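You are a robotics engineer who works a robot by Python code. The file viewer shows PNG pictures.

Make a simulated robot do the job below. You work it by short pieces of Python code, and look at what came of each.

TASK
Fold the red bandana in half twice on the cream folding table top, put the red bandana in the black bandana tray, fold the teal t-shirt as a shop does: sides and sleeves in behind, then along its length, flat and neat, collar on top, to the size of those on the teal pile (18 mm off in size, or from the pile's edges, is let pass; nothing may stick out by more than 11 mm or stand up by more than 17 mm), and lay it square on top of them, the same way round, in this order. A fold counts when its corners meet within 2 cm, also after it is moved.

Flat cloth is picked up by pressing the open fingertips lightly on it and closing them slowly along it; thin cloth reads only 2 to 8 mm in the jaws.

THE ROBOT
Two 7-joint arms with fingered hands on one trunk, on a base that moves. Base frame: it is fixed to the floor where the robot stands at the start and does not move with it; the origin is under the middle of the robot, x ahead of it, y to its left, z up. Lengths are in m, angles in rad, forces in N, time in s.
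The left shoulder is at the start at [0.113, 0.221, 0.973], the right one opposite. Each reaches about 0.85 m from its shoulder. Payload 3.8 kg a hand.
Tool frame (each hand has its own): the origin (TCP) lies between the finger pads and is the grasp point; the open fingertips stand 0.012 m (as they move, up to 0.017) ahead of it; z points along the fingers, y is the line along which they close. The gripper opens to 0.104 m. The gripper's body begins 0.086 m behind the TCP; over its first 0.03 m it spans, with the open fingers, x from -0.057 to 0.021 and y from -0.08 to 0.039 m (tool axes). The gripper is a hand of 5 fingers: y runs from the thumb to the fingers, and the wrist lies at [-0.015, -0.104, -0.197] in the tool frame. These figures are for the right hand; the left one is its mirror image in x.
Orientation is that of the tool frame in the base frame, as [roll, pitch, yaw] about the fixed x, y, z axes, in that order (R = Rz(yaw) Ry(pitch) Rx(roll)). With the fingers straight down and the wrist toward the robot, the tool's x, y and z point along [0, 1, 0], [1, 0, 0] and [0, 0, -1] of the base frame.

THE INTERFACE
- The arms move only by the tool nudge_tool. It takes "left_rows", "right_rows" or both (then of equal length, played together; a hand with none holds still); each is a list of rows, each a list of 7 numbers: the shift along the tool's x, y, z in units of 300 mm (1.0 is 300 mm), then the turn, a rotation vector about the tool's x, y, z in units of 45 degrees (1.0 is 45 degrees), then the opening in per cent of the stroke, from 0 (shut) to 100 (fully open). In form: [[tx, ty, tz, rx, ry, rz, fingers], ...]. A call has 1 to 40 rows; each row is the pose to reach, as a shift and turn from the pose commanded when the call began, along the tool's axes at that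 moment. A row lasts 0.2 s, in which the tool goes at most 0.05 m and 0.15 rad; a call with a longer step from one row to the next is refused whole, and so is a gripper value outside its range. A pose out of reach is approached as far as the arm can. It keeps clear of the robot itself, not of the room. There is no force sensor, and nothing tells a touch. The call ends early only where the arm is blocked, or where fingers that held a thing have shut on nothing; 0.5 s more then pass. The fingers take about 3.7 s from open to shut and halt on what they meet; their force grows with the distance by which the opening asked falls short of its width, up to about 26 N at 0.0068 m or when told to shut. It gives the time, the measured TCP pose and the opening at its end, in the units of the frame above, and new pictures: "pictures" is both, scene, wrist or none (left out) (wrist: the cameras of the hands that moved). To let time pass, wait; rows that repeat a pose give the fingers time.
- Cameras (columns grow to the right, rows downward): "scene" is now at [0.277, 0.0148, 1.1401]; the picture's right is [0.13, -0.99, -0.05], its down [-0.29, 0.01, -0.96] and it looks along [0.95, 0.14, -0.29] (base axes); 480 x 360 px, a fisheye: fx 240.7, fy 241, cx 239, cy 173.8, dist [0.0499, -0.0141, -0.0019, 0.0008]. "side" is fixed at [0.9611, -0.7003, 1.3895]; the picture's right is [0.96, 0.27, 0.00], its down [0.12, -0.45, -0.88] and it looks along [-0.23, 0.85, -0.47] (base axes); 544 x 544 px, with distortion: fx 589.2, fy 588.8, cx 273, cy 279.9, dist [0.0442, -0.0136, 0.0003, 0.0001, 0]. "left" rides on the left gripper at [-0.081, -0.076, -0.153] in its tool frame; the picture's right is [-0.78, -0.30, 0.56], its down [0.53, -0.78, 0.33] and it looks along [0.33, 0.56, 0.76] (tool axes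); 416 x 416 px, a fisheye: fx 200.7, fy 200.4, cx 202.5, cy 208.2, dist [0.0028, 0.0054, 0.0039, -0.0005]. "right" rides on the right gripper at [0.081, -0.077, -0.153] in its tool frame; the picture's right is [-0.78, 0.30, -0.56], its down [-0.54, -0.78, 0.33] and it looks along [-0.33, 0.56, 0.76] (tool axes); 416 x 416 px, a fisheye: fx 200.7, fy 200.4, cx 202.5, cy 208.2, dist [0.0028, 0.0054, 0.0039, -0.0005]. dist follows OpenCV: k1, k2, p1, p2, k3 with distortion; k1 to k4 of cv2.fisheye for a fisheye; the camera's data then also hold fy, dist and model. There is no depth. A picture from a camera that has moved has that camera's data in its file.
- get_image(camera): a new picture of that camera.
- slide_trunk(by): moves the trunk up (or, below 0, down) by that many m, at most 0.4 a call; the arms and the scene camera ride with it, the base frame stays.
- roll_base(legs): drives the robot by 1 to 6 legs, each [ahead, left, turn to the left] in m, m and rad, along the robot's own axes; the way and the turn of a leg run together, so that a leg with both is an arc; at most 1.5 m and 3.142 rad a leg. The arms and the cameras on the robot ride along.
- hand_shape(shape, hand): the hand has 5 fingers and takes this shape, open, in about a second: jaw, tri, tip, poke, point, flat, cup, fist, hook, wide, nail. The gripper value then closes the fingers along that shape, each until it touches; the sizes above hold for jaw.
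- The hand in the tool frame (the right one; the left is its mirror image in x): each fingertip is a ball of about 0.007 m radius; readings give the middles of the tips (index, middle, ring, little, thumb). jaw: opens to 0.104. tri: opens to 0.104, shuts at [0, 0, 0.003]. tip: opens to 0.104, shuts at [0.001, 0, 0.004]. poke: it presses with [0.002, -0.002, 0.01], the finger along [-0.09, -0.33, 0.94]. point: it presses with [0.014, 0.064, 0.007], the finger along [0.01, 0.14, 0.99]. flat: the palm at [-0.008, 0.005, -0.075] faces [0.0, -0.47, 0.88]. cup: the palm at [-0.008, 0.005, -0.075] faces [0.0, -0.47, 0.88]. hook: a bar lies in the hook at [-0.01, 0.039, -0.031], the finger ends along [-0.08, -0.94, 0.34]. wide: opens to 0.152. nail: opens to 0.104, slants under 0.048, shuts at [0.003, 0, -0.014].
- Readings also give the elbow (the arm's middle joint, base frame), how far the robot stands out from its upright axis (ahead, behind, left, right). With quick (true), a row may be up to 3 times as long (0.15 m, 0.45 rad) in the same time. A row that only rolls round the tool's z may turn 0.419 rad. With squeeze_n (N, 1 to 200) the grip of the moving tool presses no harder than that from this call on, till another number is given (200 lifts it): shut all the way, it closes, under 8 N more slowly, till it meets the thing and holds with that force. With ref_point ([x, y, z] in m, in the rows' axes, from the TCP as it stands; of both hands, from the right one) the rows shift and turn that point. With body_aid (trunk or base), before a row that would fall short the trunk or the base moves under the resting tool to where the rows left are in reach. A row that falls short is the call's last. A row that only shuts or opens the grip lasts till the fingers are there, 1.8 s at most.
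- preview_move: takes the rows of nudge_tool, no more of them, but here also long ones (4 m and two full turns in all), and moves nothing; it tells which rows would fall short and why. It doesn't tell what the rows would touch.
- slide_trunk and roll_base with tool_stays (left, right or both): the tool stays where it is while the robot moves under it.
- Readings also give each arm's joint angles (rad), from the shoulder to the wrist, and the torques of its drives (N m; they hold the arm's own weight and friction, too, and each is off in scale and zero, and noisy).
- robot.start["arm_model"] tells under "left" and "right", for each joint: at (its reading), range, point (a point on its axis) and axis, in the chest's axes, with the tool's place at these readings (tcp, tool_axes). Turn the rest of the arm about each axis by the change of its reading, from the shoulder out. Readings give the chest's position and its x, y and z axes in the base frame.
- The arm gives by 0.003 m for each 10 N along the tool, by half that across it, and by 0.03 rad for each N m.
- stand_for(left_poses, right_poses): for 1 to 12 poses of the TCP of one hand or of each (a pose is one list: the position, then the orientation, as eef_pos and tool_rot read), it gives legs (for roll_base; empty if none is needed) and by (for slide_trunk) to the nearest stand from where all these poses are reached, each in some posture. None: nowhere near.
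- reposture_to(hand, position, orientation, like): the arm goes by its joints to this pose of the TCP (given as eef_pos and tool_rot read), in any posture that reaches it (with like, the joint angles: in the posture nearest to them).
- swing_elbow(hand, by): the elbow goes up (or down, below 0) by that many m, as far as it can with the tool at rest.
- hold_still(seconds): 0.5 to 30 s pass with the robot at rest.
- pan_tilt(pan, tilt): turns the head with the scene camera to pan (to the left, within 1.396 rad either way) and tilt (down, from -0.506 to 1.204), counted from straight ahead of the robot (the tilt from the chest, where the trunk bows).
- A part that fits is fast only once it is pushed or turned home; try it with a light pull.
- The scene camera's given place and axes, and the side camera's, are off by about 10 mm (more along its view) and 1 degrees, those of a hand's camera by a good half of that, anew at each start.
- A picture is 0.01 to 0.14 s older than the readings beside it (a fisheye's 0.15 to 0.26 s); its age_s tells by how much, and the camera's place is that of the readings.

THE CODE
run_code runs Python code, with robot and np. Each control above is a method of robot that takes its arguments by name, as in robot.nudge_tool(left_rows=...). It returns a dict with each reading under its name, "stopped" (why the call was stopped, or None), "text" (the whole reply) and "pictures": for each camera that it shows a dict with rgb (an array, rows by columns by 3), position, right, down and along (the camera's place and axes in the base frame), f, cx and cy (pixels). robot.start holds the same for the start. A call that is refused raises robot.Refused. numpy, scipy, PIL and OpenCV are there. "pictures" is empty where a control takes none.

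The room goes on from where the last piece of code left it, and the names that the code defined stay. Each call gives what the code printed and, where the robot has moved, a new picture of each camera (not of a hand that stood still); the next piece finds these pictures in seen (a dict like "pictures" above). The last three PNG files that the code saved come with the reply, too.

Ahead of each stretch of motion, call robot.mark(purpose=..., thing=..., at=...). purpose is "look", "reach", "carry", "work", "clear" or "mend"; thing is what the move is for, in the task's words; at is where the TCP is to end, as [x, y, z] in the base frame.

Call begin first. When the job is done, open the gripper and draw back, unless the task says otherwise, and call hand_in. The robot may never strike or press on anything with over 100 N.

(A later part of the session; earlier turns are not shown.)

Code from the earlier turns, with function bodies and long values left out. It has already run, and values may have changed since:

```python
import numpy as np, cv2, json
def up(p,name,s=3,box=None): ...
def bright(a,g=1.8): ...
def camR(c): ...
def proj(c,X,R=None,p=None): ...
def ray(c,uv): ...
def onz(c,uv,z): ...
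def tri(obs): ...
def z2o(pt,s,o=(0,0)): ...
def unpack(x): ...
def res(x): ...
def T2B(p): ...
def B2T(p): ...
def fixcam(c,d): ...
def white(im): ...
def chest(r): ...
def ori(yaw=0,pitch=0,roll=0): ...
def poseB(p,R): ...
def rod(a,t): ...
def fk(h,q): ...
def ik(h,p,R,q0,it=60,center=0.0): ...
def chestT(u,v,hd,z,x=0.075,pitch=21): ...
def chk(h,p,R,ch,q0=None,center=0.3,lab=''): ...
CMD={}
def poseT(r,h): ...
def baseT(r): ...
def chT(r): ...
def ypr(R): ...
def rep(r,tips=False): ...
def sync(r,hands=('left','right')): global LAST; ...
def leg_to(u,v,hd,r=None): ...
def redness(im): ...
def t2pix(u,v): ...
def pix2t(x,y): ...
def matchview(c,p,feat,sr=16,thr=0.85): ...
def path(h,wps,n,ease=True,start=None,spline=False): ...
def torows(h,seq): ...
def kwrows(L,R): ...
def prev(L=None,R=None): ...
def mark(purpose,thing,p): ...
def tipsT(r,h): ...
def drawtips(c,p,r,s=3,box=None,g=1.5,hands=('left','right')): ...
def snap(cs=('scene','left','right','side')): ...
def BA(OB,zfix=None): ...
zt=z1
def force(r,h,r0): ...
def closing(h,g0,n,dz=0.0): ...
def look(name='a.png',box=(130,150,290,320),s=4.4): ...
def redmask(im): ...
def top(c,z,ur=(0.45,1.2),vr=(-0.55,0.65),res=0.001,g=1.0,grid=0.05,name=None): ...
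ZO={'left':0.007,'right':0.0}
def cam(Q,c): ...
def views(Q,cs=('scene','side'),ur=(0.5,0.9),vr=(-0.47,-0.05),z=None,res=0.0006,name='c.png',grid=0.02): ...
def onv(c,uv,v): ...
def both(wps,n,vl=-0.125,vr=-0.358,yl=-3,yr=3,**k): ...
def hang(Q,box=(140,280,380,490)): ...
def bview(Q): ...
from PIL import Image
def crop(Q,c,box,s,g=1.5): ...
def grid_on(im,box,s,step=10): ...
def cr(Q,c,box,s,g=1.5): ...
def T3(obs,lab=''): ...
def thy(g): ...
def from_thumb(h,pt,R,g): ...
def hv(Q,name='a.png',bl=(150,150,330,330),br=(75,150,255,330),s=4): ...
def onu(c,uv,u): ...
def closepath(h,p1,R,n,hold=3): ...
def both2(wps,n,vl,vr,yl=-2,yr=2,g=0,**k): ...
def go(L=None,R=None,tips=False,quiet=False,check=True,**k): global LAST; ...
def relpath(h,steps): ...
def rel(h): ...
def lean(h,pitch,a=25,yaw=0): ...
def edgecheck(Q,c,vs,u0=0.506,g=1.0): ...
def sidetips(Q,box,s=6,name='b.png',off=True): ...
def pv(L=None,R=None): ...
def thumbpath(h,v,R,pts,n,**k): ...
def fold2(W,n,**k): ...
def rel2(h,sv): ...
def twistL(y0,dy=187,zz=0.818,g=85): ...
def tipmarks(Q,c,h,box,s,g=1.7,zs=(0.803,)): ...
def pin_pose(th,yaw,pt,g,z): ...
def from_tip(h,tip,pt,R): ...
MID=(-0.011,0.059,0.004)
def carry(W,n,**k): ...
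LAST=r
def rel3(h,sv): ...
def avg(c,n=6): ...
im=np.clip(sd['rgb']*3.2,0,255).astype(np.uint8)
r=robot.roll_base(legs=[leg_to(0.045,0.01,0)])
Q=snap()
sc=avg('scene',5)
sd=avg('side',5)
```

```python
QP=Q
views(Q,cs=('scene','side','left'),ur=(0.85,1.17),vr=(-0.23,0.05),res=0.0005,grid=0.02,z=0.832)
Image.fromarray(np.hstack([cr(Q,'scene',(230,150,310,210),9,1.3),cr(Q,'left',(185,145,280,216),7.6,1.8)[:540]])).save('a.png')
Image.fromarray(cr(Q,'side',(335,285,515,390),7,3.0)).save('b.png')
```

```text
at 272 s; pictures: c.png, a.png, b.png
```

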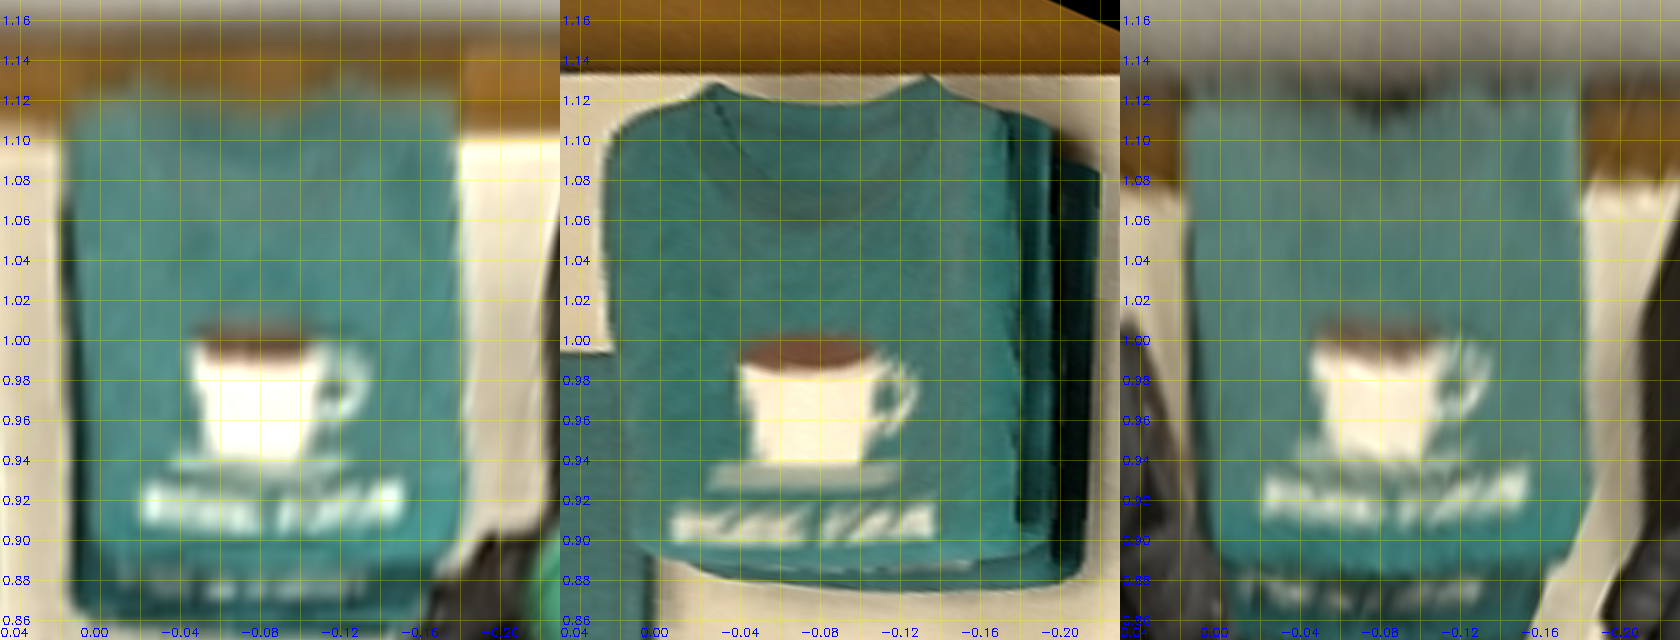

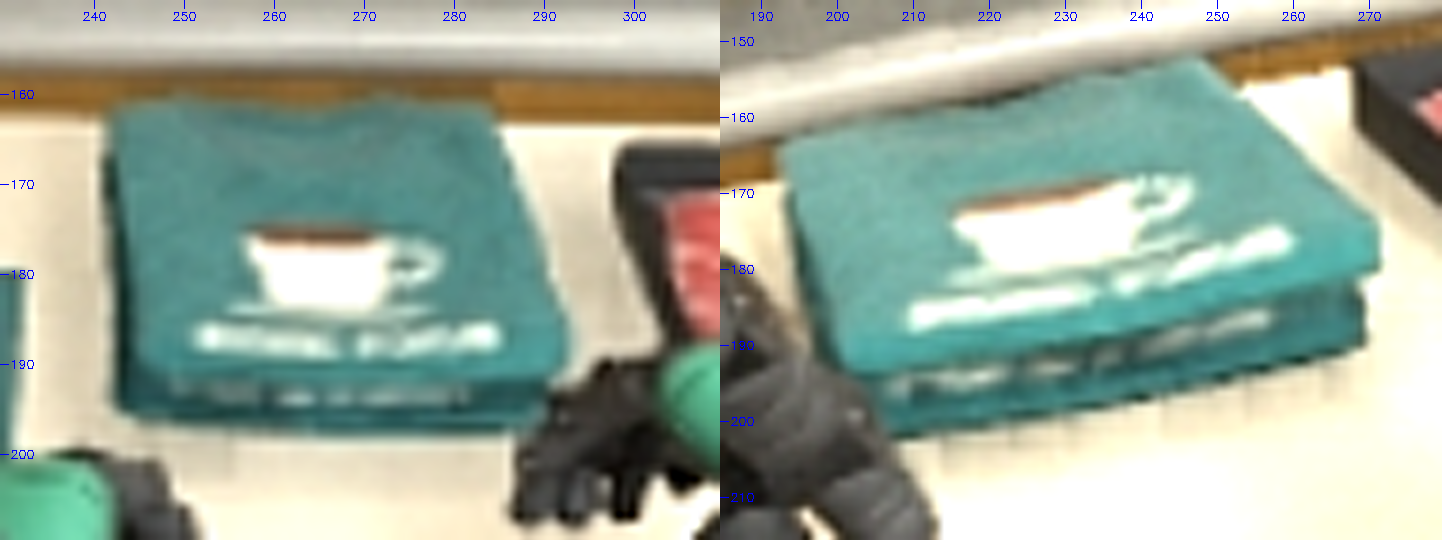

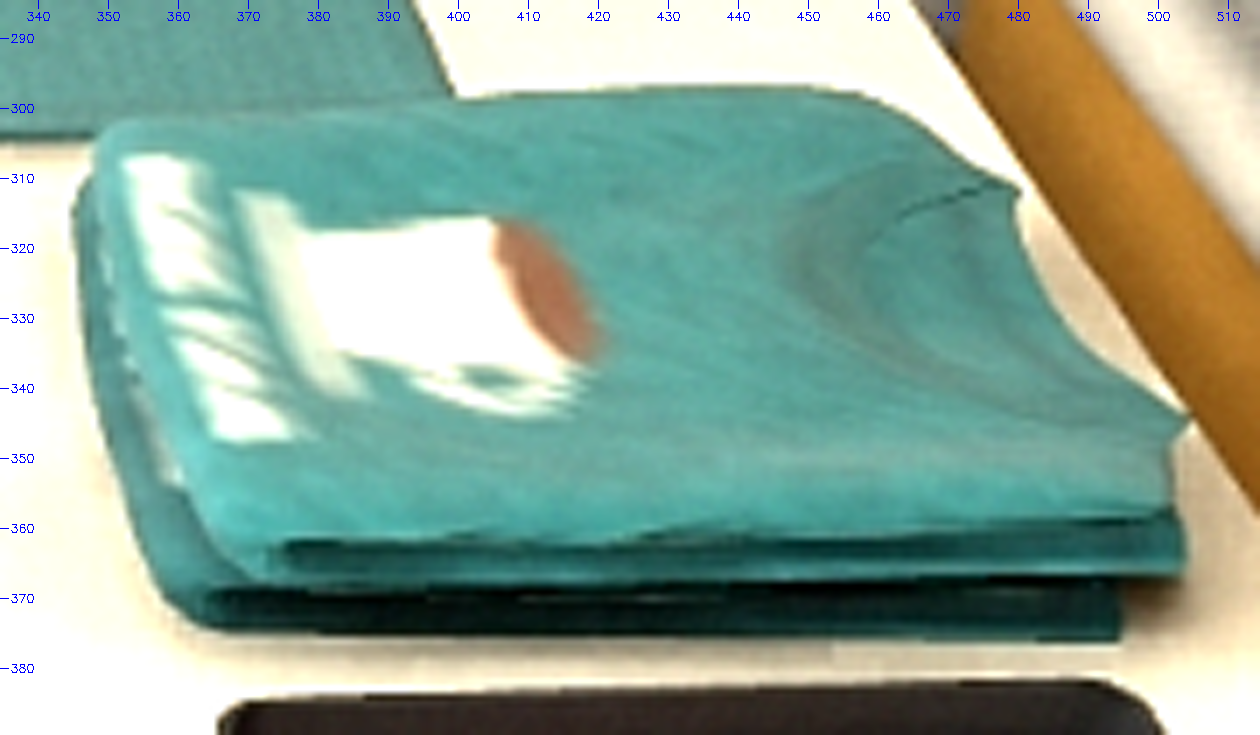

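```python
OFF={'left':np.zeros(3),'right':np.zeros(3)}
def fing(h,u,v,z,yaw,pt=-8):
    R=ori(yaw,pt); return (from_tip(h,MID,(u,v,z+ZO[h]),R),R,100)
ch=chT(LAST); ql=np.array(LAST['left_joint angles']); qr=np.array(LAST['right_joint angles'])
for a,b in ((fing('left',0.61,0.425,0.807,10),fing('right',0.695,0.093,0.805,20)),(fing('left',0.526,0.36,0.807,0),fing('right',0.526,0.017,0.805,10)),
            (((0.485,0.36,0.795),ori(8,66)),((0.485,0.015,0.79),ori(15,66))),(((0.52,0.32,1.0),ori(8,45)),((0.52,-0.03,0.93),ori(8,45))),(((0.53,0.28,1.15),ori(5,25)),((0.53,-0.07,1.06),ori(5,25))),(((0.475,0.27,1.34),ori(0,25)),((0.475,-0.08,1.245),ori(0,25)))):
    ql=chk('left',a[0],a[1],ch,ql); qr=chk('right',b[0],b[1],ch,qr)
```

```text
l [0.55 0.4  0.83] err 0.000 q [ 1.06  1.21 -1.4   1.58  1.   -0.8   0.76] marg 0.94 j4 elb [0.18 0.49 1.16]
 r [0.64 0.08 0.82] err 0.000 q [ 1.19 -0.03 -1.42  0.79  0.85 -0.94  0.6 ] marg 0.37 j2 elb [ 0.34 -0.17  1.1 ]
 l [0.47 0.35 0.83] err 0.000 q [ 0.95  1.4  -1.4   1.97  0.83 -0.77  0.87] marg 0.55 j4 elb [0.14 0.51 1.18]
 r [0.47 0.02 0.82] err 0.000 q [ 1.06  0.48 -1.54  1.81  0.53 -1.29  1.27] marg 0.70 j4 elb [ 0.3  -0.32  1.08]
 l [0.48 0.36 0.8 ] err 0.000 q [ 0.3   1.02 -1.34  1.49 -1.46 -1.4   2.61] marg 0.39 j7 elb [0.12 0.46 1.05]
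 r [0.48 0.02 0.79] err 0.000 q [ 0.51  0.43 -1.6   1.37 -1.55 -1.27  2.28] marg 0.72 j7 elb [ 0.19 -0.31  0.97]
 l [0.52 0.32 1.  ] err 0.000 q [ 0.53  1.55 -1.06  2.36 -0.53 -1.03  1.95] marg 0.15 j4 elb [0.1  0.52 1.2 ]
 r [ 0.52 -0.03  0.93] err 0.000 q [ 0.55  0.71 -1.25  2.11 -0.73 -1.12  1.5 ] marg 0.41 j4 elb [ 0.19 -0.38  1.02]
 l [0.53 0.28 1.15] err 0.000 q [ 0.93  1.41 -0.62  2.37  0.75 -1.23  1.06] marg 0.14 j4 elb [0.14 0.52 1.2 ]
 r [ 0.53 -0.07  1.06] err 0.000 q [ 0.93  0.76 -0.98  2.31  0.23 -1.47  1.1 ] marg 0.20 j4 elb [ 0.25 -0.4   1.09]
 l [0.48 0.27 1.34] err 0.000 q [ 1.74  1.26 -0.77  2.18  1.27 -1.6   0.8 ] marg 0.33 j4 elb [0.18 0.5  1.26]
 r [ 0.48 -0.08  1.25] err 0.000 q [ 1.97  0.85 -1.31  2.34  1.   -1.66  1.39] marg 0.17 j4 elb [ 0.27 -0.41  1.3 ]
at 272 s; pictures: none, as the robot has not moved
```

```python
import inspect
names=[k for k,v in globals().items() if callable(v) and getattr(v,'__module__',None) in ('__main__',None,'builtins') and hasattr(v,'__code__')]
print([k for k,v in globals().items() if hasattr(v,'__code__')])
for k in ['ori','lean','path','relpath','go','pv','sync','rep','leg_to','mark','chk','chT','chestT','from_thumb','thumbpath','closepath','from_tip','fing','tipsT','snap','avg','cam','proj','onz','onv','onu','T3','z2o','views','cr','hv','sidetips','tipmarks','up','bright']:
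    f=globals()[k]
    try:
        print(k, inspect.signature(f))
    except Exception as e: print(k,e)
print(CMD)
print(ZO, OFF, MID)
Q=snap()
```

```text
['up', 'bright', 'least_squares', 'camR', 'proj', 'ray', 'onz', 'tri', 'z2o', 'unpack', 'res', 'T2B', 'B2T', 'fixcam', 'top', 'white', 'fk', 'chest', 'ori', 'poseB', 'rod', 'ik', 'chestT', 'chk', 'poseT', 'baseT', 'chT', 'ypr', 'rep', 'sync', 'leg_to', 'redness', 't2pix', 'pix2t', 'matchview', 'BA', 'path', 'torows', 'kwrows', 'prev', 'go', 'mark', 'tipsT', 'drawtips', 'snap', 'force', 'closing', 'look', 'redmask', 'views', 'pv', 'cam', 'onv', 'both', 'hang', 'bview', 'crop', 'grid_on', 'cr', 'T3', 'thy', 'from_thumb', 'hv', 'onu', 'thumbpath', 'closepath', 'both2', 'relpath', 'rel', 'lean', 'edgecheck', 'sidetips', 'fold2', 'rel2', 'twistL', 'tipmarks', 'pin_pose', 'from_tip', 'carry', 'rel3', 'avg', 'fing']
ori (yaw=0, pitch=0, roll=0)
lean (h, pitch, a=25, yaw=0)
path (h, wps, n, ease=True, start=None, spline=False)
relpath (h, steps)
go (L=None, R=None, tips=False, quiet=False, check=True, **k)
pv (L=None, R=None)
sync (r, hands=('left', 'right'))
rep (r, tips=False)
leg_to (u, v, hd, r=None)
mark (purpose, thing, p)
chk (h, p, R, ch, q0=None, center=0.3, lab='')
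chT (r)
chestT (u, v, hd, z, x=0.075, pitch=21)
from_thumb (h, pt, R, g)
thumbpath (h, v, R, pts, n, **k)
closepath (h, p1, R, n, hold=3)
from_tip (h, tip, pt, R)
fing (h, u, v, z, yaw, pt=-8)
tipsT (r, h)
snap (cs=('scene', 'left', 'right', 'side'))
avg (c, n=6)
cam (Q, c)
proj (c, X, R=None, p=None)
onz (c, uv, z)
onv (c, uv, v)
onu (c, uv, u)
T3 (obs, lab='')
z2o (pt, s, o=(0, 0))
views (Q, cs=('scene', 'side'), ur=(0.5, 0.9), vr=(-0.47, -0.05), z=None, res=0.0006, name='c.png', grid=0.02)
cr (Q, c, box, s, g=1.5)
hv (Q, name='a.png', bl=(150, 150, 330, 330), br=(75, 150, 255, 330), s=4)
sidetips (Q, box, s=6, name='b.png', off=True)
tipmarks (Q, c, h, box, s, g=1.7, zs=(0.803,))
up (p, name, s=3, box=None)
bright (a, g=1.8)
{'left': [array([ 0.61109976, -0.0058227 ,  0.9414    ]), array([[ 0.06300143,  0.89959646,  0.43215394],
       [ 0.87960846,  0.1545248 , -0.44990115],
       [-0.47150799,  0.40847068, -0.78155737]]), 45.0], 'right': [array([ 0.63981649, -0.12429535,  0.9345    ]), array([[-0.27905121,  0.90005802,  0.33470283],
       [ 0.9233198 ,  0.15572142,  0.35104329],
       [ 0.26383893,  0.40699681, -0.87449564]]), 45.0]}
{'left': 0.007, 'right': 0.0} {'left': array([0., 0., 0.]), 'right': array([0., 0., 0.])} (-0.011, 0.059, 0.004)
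at 272 s; pictures: none, as the robot has not moved
```

```python
from PIL import Image
import cv2
views(Q,('scene','side'),ur=(0.45,1.2),vr=(-0.3,0.65),z=0.801,res=0.0015,grid=0.05)
a=np.hstack([cv2.resize(Q['side']['rgb'],(816,816)), cv2.resize(Q['scene']['rgb'],(1088,816))])
Image.fromarray(a).save('a.png')
print(LAST['text'] if 'text' in LAST else LAST)
```

```text
time_s: 272.0
left_eef_pos: [0.5861, 0.1731, 0.9414]
left_tool_rot: [2.66, 0.491, 1.796]
left_finger_gap: 0.0464
left_shape: jaw
left_fingertips: [[-0.0061, 0.0296, 0.004], [0.0104, 0.0296, 0.0039], [0.0285, 0.0311, 0.0005], [0.0437, 0.0326, -0.0119], [0.0003, -0.0312, 0.003]]
left_joint angles: [0.929, 0.59, -1.288, 1.817, -0.094, -0.916, 1.787]
left_joint torques: [9.66, 0.58, 6.5, 3.61, -0.89, 0.33, 0.01]
left_elbow: [0.1561, 0.433, 1.062]
right_eef_pos: [0.6482, 0.0682, 0.9345]
right_tool_rot: [2.706, -0.267, 2.161]
right_finger_gap: 0.046
right_shape: jaw
right_fingertips: [[0.0052, 0.0307, 0.0043], [-0.0111, 0.03, 0.0039], [-0.0276, 0.0314, 0.0003], [-0.0433, 0.0332, -0.0121], [-0.0003, -0.0303, 0.0027]]
right_joint angles: [0.878, 0.902, -1.091, 1.747, 0.508, -0.501, 0.988]
right_joint torques: [14.22, 5.55, 9.3, 3.23, -0.25, 1.14, 0.01]
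right_elbow: [0.3421, -0.3408, 1.096]
trunk travel left (down, up): [-0.298, 0.158]
robot x, y, heading: [0.0404, 0.0201, 0.293]
stands out: [0.65, 0.38, 0.43, 0.51]
chest position: [0.0278, 0.0188, 1.227]
chest axes: [[0.9553, 0.288, -0.0662], [-0.2887, 0.9574, -0.0006], [0.0632, 0.0197, 0.9978]]
head pan, tilt: [0.0, 0.497]
at 272 s; pictures: c.png, a.png
```

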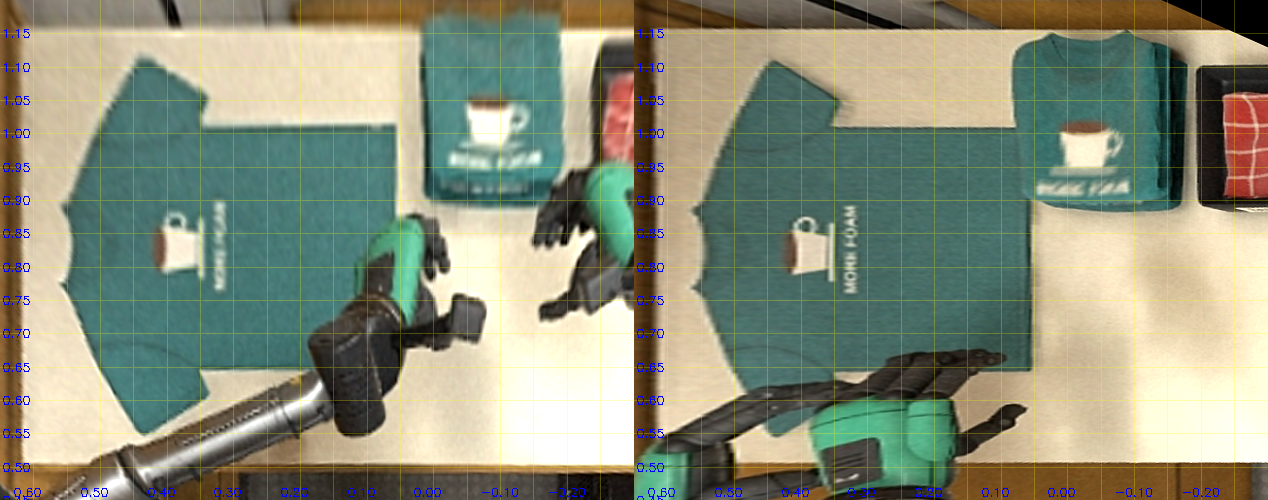

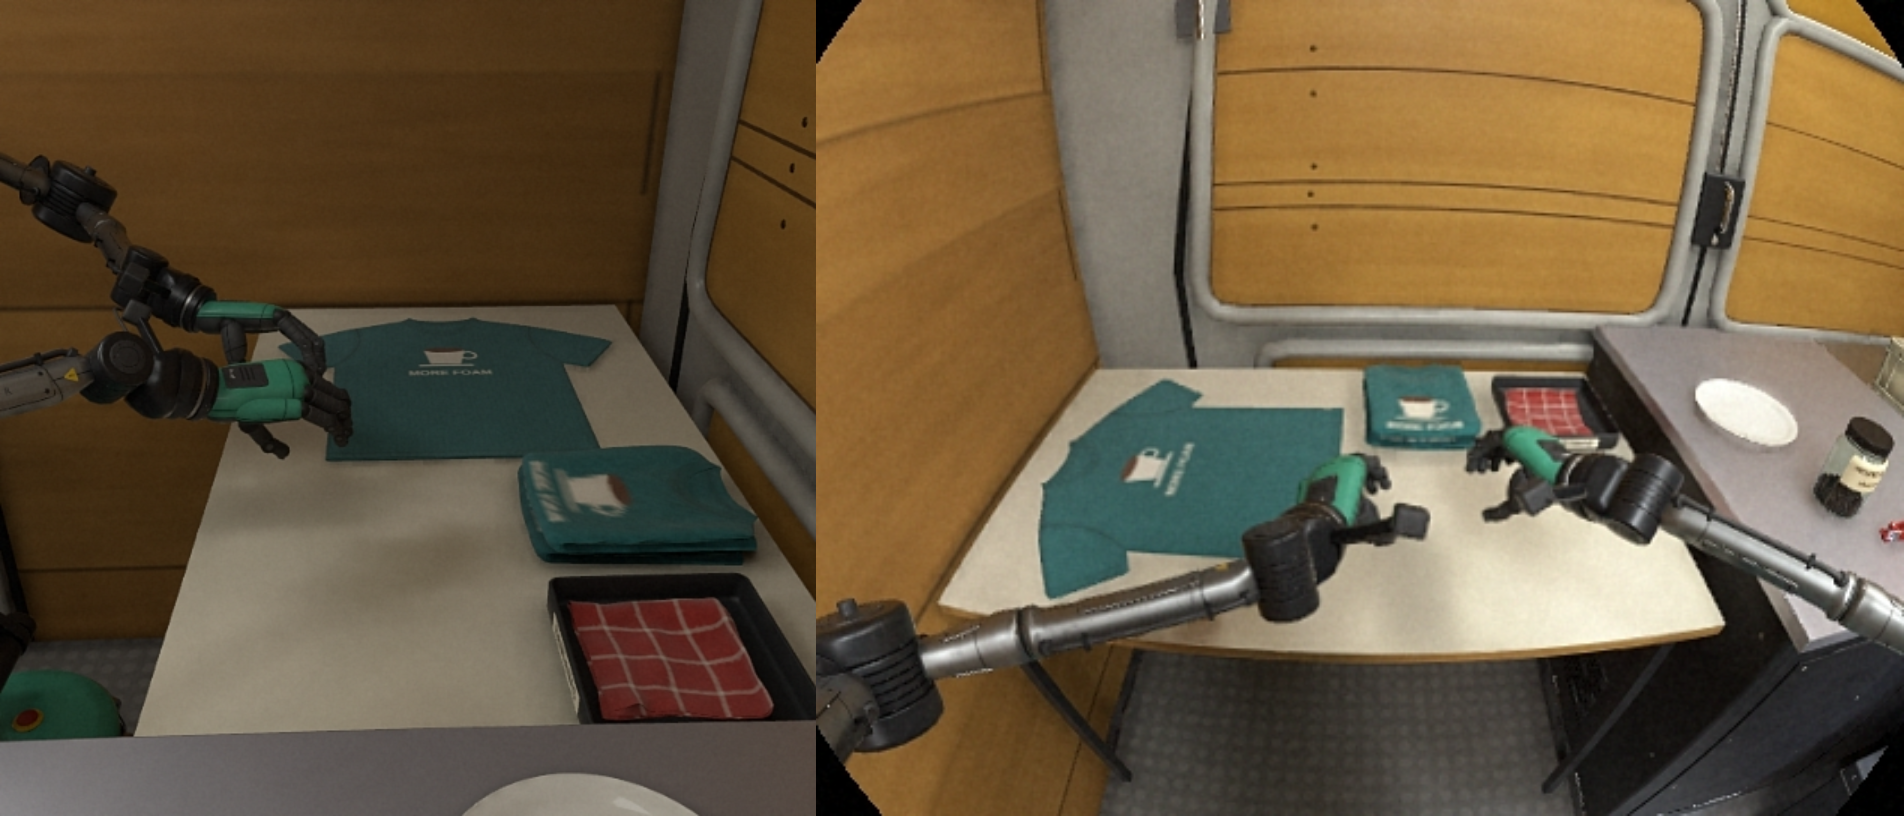

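```python
print(fing('left',0.610,0.425,0.807,10))
```

```text
(array([0.55492017, 0.40411825, 0.82617229]), array([[-0.17364818,  0.97522367, -0.13705875],
       [ 0.98480775,  0.17195825, -0.02416716],
       [ 0.        , -0.1391731 , -0.99026807]]), 100)
at 272 s; pictures: none, as the robot has not moved
```

```python
fl=fing('left',0.610,0.425,0.807,10); fr=fing('right',0.695,0.093,0.805,20)
upz=np.array([0,0,0.035])
L=path('left',[(fl[0]+np.array([0.01,-0.06,0.085]),fl[1],100),(fl[0]+upz*0.7,fl[1],100)],14)
R_=path('right',[(fr[0]+np.array([0.0,-0.04,0.08]),fr[1],100),(fr[0]+upz*0.7,fr[1],100)],14)
L+=path('left',[fl],4,start=L[-1]); R_+=path('right',[fr],4,start=R_[-1])
ch=chT(LAST)
q=LAST['left_joint angles']
for i in (4,8,13,17): q=chk('left',L[i][0],L[i][1],ch,q)
q=LAST['right_joint angles']
for i in (4,8,13,17): q=chk('right',R_[i][0],R_[i][1],ch,q)
mark('reach','teal t-shirt',fl[0])
r=go(L,R_,tips=True)
for h in ('left','right'): print(h,(tipsT(r,h)-np.array([0,0,ZO[h]])).round(4))
Q=snap()
views(Q,('scene','side'),ur=(0.45,1.2),vr=(-0.3,0.65),z=0.801,res=0.0015,grid=0.05)
hv(Q,bl=(60,100,360,400),br=(50,100,350,400),s=3)
```

```text
l [0.59 0.15 0.94] err 0.000 q [ 1.05  0.99 -1.28  1.96  0.46 -0.91  1.45] marg 0.55 j4 elb [0.23 0.46 1.13]
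 l [0.57 0.3  0.92] err 0.000 q [ 1.16  1.18 -1.31  1.84  0.92 -1.    0.99] marg 0.67 j4 elb [0.2  0.49 1.17]
 l [0.55 0.4  0.85] err 0.000 q [ 1.06  1.24 -1.34  1.62  1.02 -0.86  0.74] marg 0.89 j4 elb [0.18 0.5  1.16]
 l [0.55 0.4  0.83] err 0.000 q [ 1.01  1.21 -1.33  1.58  0.99 -0.82  0.75] marg 0.94 j4 elb [0.18 0.49 1.15]
 r [ 0.64 -0.04  0.93] err 0.000 q [ 1.12  0.64 -1.26  1.61  0.69 -0.85  0.86] marg 0.90 j4 elb [ 0.29 -0.36  1.11]
 r [0.64 0.03 0.9 ] err 0.000 q [ 1.29  0.26 -1.4   1.22  0.91 -1.07  0.69] marg 0.66 j2 elb [ 0.34 -0.26  1.13]
 r [0.64 0.08 0.84] err 0.000 q [ 1.25  0.01 -1.46  0.87  0.91 -0.98  0.64] marg 0.41 j2 elb [ 0.34 -0.18  1.12]
 r [0.64 0.08 0.82] err 0.000 q [ 1.22 -0.03 -1.47  0.79  0.9  -0.92  0.62] marg 0.37 j2 elb [ 0.34 -0.17  1.11]
t 276.1 stopped None base [ 0.045  0.007 -0.212] chest [0.033 0.009 1.227]
  left [0.5564 0.4038 0.8276] [10.3 -7.6  0.1] dev [ 1.4 -0.3  1.4] gap 0.0985 elb [0.19 0.49 1.16] q [ 1.07  1.22 -1.4   1.58  0.99 -0.8   0.78]
    tips [[-0.0058, 0.0575, 0.0033], [0.0126, 0.0593, 0.0039], [0.0276, 0.0593, 0.0008], [0.0427, 0.0568, -0.0187], [-0.0009, -0.06, 0.0003]] tq [6.81, 6.34, 5.69, 0.99, -0.14, 0.32, 0.05]
  right [0.6379 0.084  0.8196] [20.2 -7.6  0.1] dev [1.1 0.4 2.4] gap 0.096 elb [ 0.33 -0.18  1.1 ] q [ 1.16 -0.03 -1.35  0.81  0.8  -0.96  0.58]
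    tips [[0.0054, 0.0579, 0.0027], [-0.0115, 0.0592, 0.0023], [-0.0273, 0.0581, 0.0009], [-0.0428, 0.0569, -0.0183], [0.0, -0.0588, 0.0018]] tq [15.73, -1.87, 3.27, 2.44, 0.06, 0.37, -0.03]
left [[0.613  0.4082 0.8097]
 [0.6114 0.4266 0.8089]
 [0.6092 0.4414 0.812 ]
 [0.6066 0.4563 0.8317]
 [0.498  0.3923 0.8282]]
right [[0.6896 0.1087 0.8093]
 [0.6967 0.0933 0.8095]
 [0.7013 0.0782 0.811 ]
 [0.7079 0.0641 0.8301]
 [0.583  0.0637 0.8256]]
at 276 s; pictures: scene, right, left, side, c.png, a.png
```

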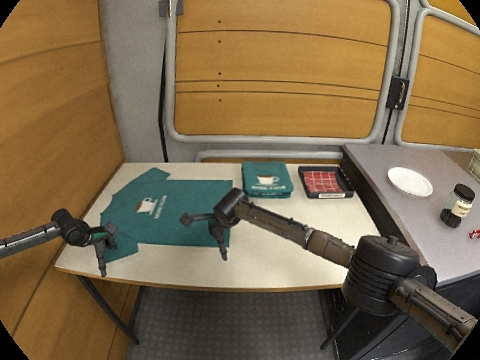

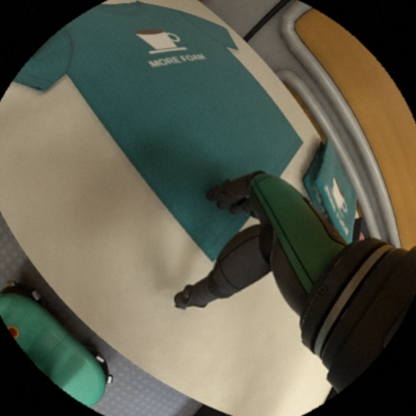

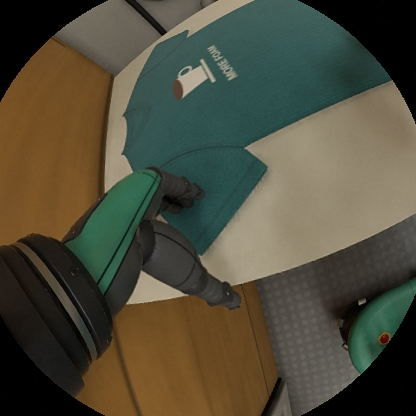

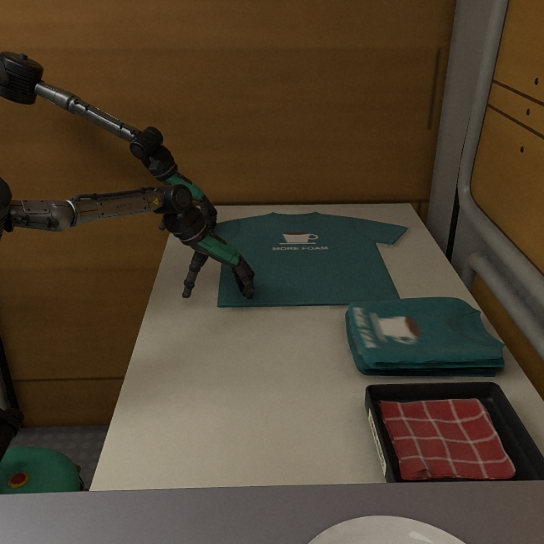

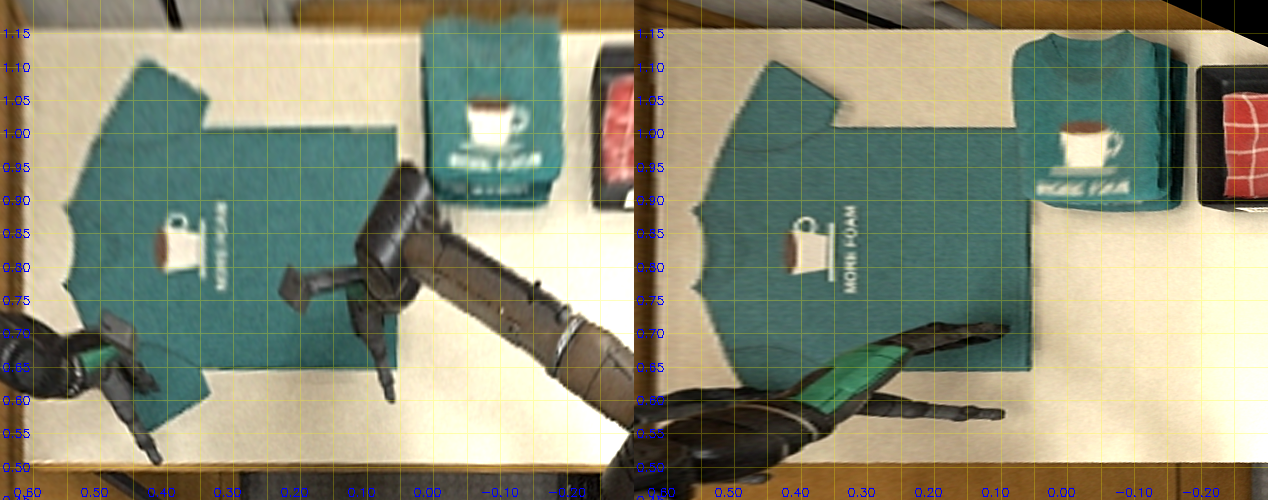

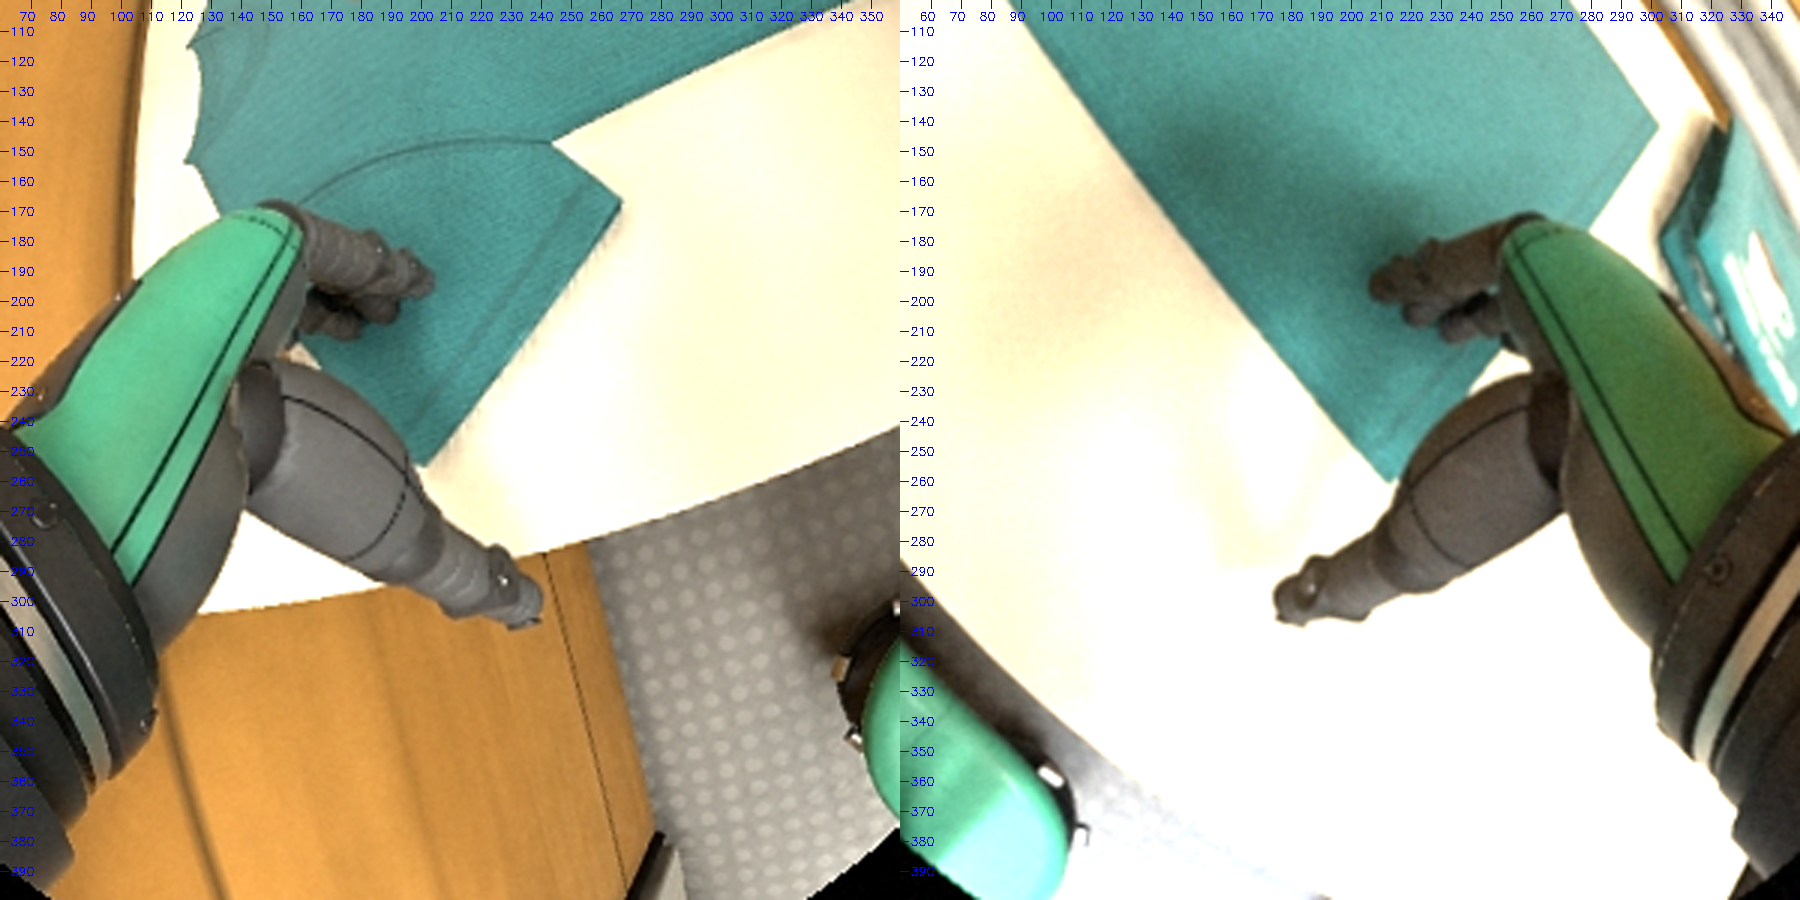

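```python
fl=fing('left',0.527,0.437,0.8065,10); fr=fing('right',0.611,0.105,0.805,20)
L=path('left',[fl],9); R_=path('right',[fr],9)
mark('work','teal t-shirt',fl[0])
r=go(L,R_,tips=True)
for h in ('left','right'): print(h,(tipsT(r,h)-np.array([0,0,ZO[h]])).round(4))
Q=snap()
views(Q,('scene','side'),ur=(0.45,1.2),vr=(-0.3,0.65),z=0.801,res=0.0015,grid=0.05)
hv(Q,bl=(60,100,360,400),br=(50,100,350,400),s=3)
```

```text
t 278.9 stopped None base [ 0.045  0.007 -0.212] chest [0.033 0.009 1.227]
  left [0.4739 0.4153 0.8268] [10.2 -7.5  0.2] dev [ 2.  -0.8  1.1] gap 0.0985 elb [0.12 0.52 1.19] q [ 0.96  1.47 -1.42  1.87  0.88 -0.72  0.92]
    tips [[-0.0058, 0.0575, 0.0033], [0.0103, 0.0583, 0.0043], [0.0276, 0.0593, 0.0008], [0.0427, 0.0568, -0.0187], [-0.0009, -0.06, 0.0003]] tq [4.44, 8.12, 5.0, 0.8, 0.12, -0.04, -0.06]
  right [0.555  0.0961 0.8198] [20.1 -7.3  0. ] dev [2.1 0.6 2.6] gap 0.0958 elb [ 0.32 -0.23  1.08] q [ 1.09  0.15 -1.43  1.3   0.64 -1.12  0.89]
    tips [[0.0054, 0.0579, 0.0027], [-0.011, 0.0574, 0.0036], [-0.0273, 0.0581, 0.0009], [-0.0428, 0.0569, -0.0183], [0.0, -0.0588, 0.0018]] tq [13.87, -2.22, 4.62, 2.78, 0.41, 0.03, -0.14]
left [[0.5306 0.4196 0.809 ]
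 [0.5284 0.4356 0.808 ]
 [0.5268 0.4528 0.8114]
 [0.5242 0.4677 0.8311]
 [0.4155 0.4039 0.8273]]
right [[0.6067 0.1208 0.8098]
 [0.6118 0.1052 0.8089]
 [0.6184 0.0903 0.8115]
 [0.6248 0.0761 0.8307]
 [0.5    0.076  0.8255]]
at 279 s; pictures: scene, right, left, side, c.png, a.png
```

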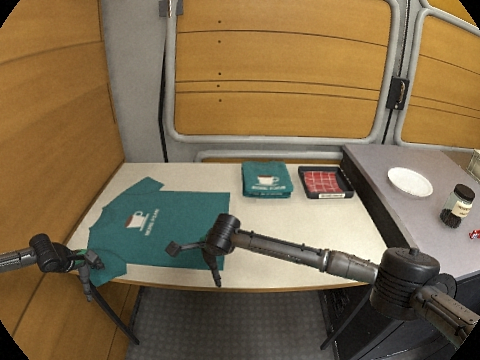

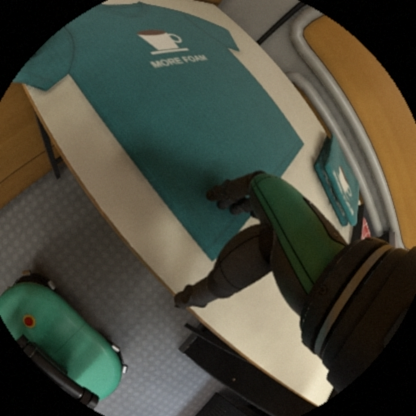

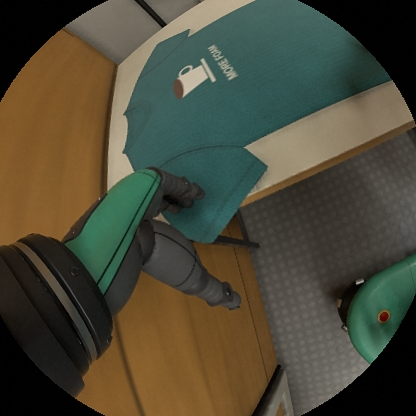

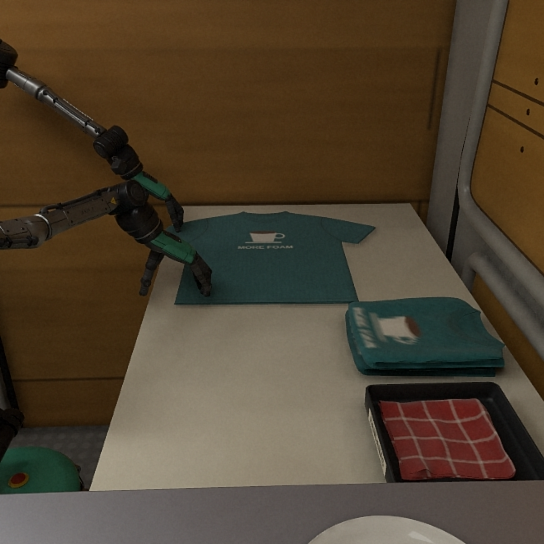

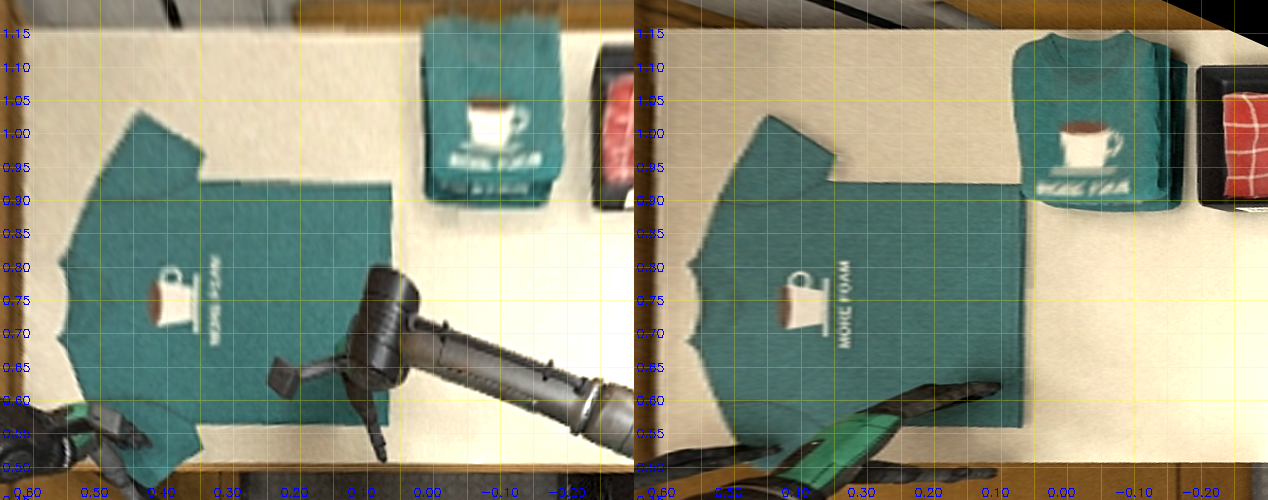

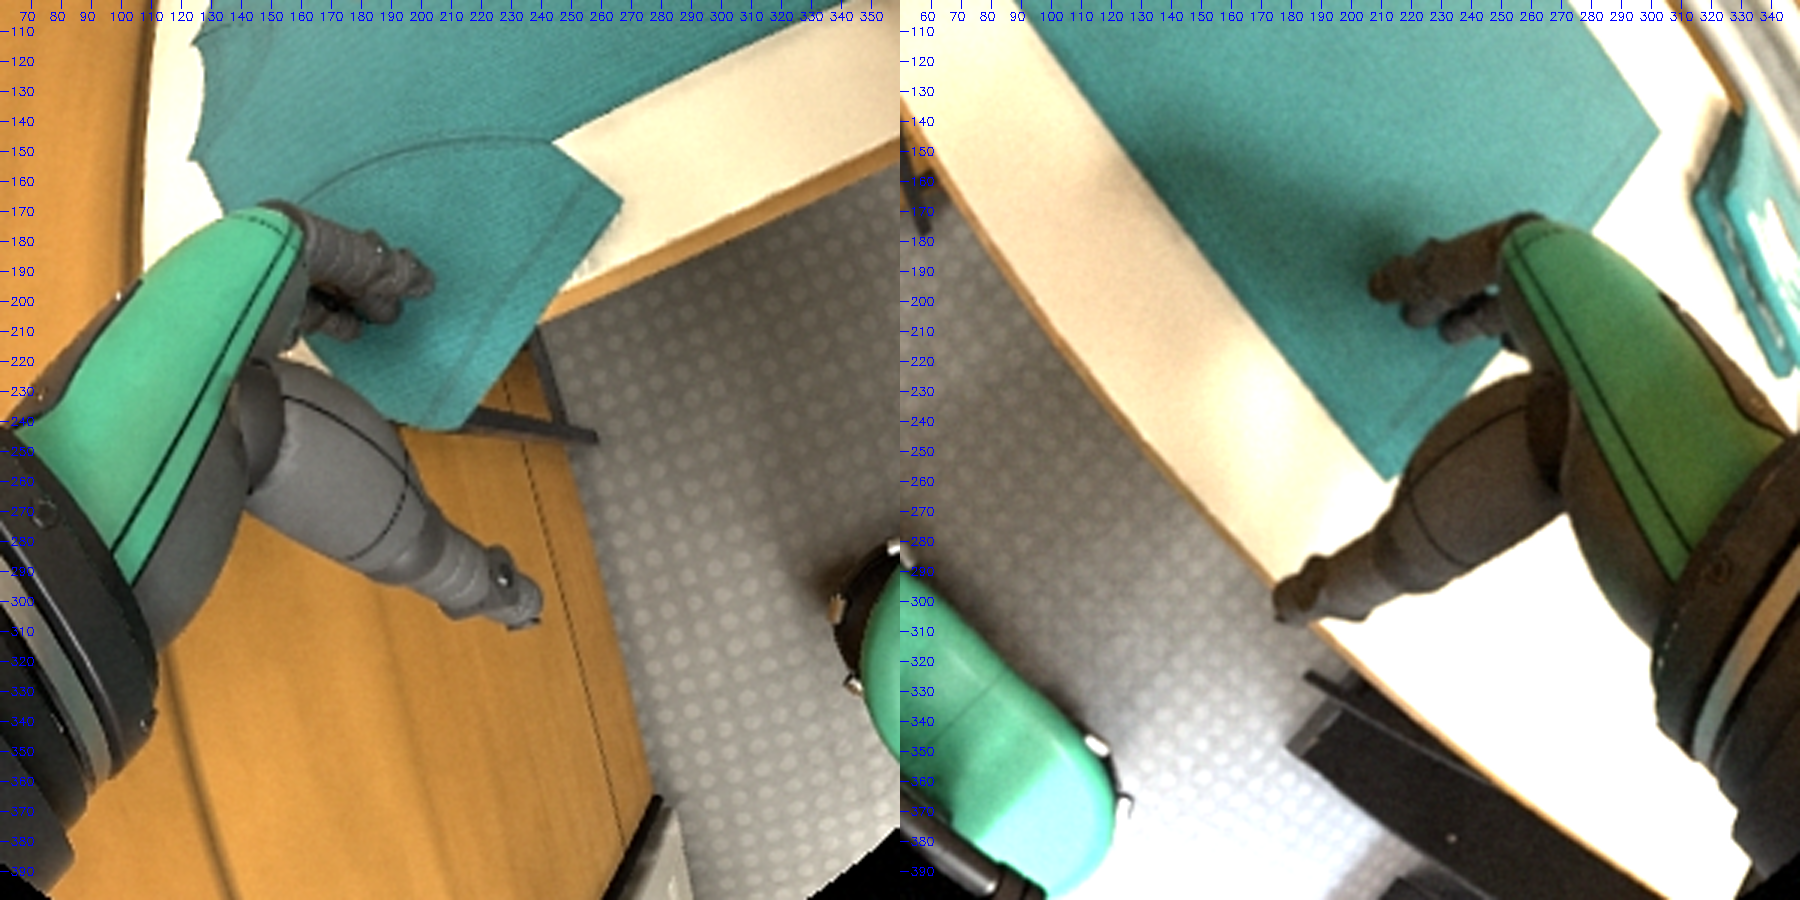

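```python
d0=np.array([0.611-0.527,0.105-0.437]); 
def rot2(d,deg):
    a=np.radians(deg); return np.array([np.cos(a)*d[0]-np.sin(a)*d[1],np.sin(a)*d[0]+np.cos(a)*d[1]])
L=[];R_=[]
n=15
for i in range(1,n+1):
    t=i/n; t=0.45*t+0.55*(3*t*t-2*t**3)
    th=-14.4*np.interp(t,[0,0.3,0.5,0.68,0.8,1],[0,0.56,0.84,0.98,1,1]); s=0.077*np.interp(t,[0,0.3,0.5,0.68,1],[0,0,0.16,0.42,1])
    pl=np.array([0.527,0.437-s]); pr=pl+rot2(d0,th)
    L.append(list(fing('left',pl[0],pl[1],0.8065,10+th*0.7))); R_.append(list(fing('right',pr[0],pr[1],0.805,20+th)))
print(pl,pr)
mark('work','teal t-shirt',R_[-1][0])
r=go(L,R_,tips=True)
for h in ('left','right'): print(h,(tipsT(r,h)-np.array([0,0,ZO[h]])).round(4))
Q=snap()
views(Q,('scene','side'),ur=(0.45,1.2),vr=(-0.3,0.65),z=0.801,res=0.0015,grid=0.05)
hv(Q,bl=(60,100,360,400),br=(50,100,350,400),s=3)
```

```text
[0.527 0.36 ] [0.52579594 0.01754044]
t 282.8 stopped None base [ 0.045  0.007 -0.212] chest [0.033 0.009 1.227]
  left [0.4702 0.3494 0.8266] [-0.  -7.5  0.1] dev [1.1 0.3 0.9] gap 0.0988 elb [0.14 0.51 1.18] q [ 0.94  1.41 -1.4   1.97  0.82 -0.76  0.88]
    tips [[-0.0058, 0.0575, 0.0033], [0.0108, 0.0587, 0.0044], [0.0277, 0.059, 0.0013], [0.0427, 0.0568, -0.0187], [-0.0009, -0.06, 0.0003]] tq [4.79, 5.94, 4.82, 1.34, 0.19, 0.25, -0.07]
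  right [0.4685 0.024  0.82  ] [ 6.  -7.1  0.3] dev [1.4 1.1 2.8] gap 0.0969 elb [ 0.29 -0.31  1.06] q [ 0.98  0.45 -1.46  1.81  0.46 -1.37  1.3 ]
    tips [[0.0054, 0.0579, 0.0027], [-0.0111, 0.0589, 0.004], [-0.0273, 0.0581, 0.0009], [-0.0428, 0.0569, -0.0183], [0.0, -0.0588, 0.0018]] tq [11.36, 1.69, 5.25, 2.42, 0.12, -0.1, -0.13]
left [[0.5268 0.3436 0.8088]
 [0.5278 0.3602 0.8076]
 [0.5285 0.3771 0.8107]
 [0.529  0.392  0.8308]
 [0.4107 0.3485 0.8271]]
right [[ 0.5247  0.0353  0.8102]
 [ 0.5273  0.019   0.8087]
 [ 0.5285  0.0028  0.8118]
 [ 0.5313 -0.0126  0.8309]
 [ 0.4102  0.0179  0.8255]]
at 283 s; pictures: scene, right, left, side, c.png, a.png
```

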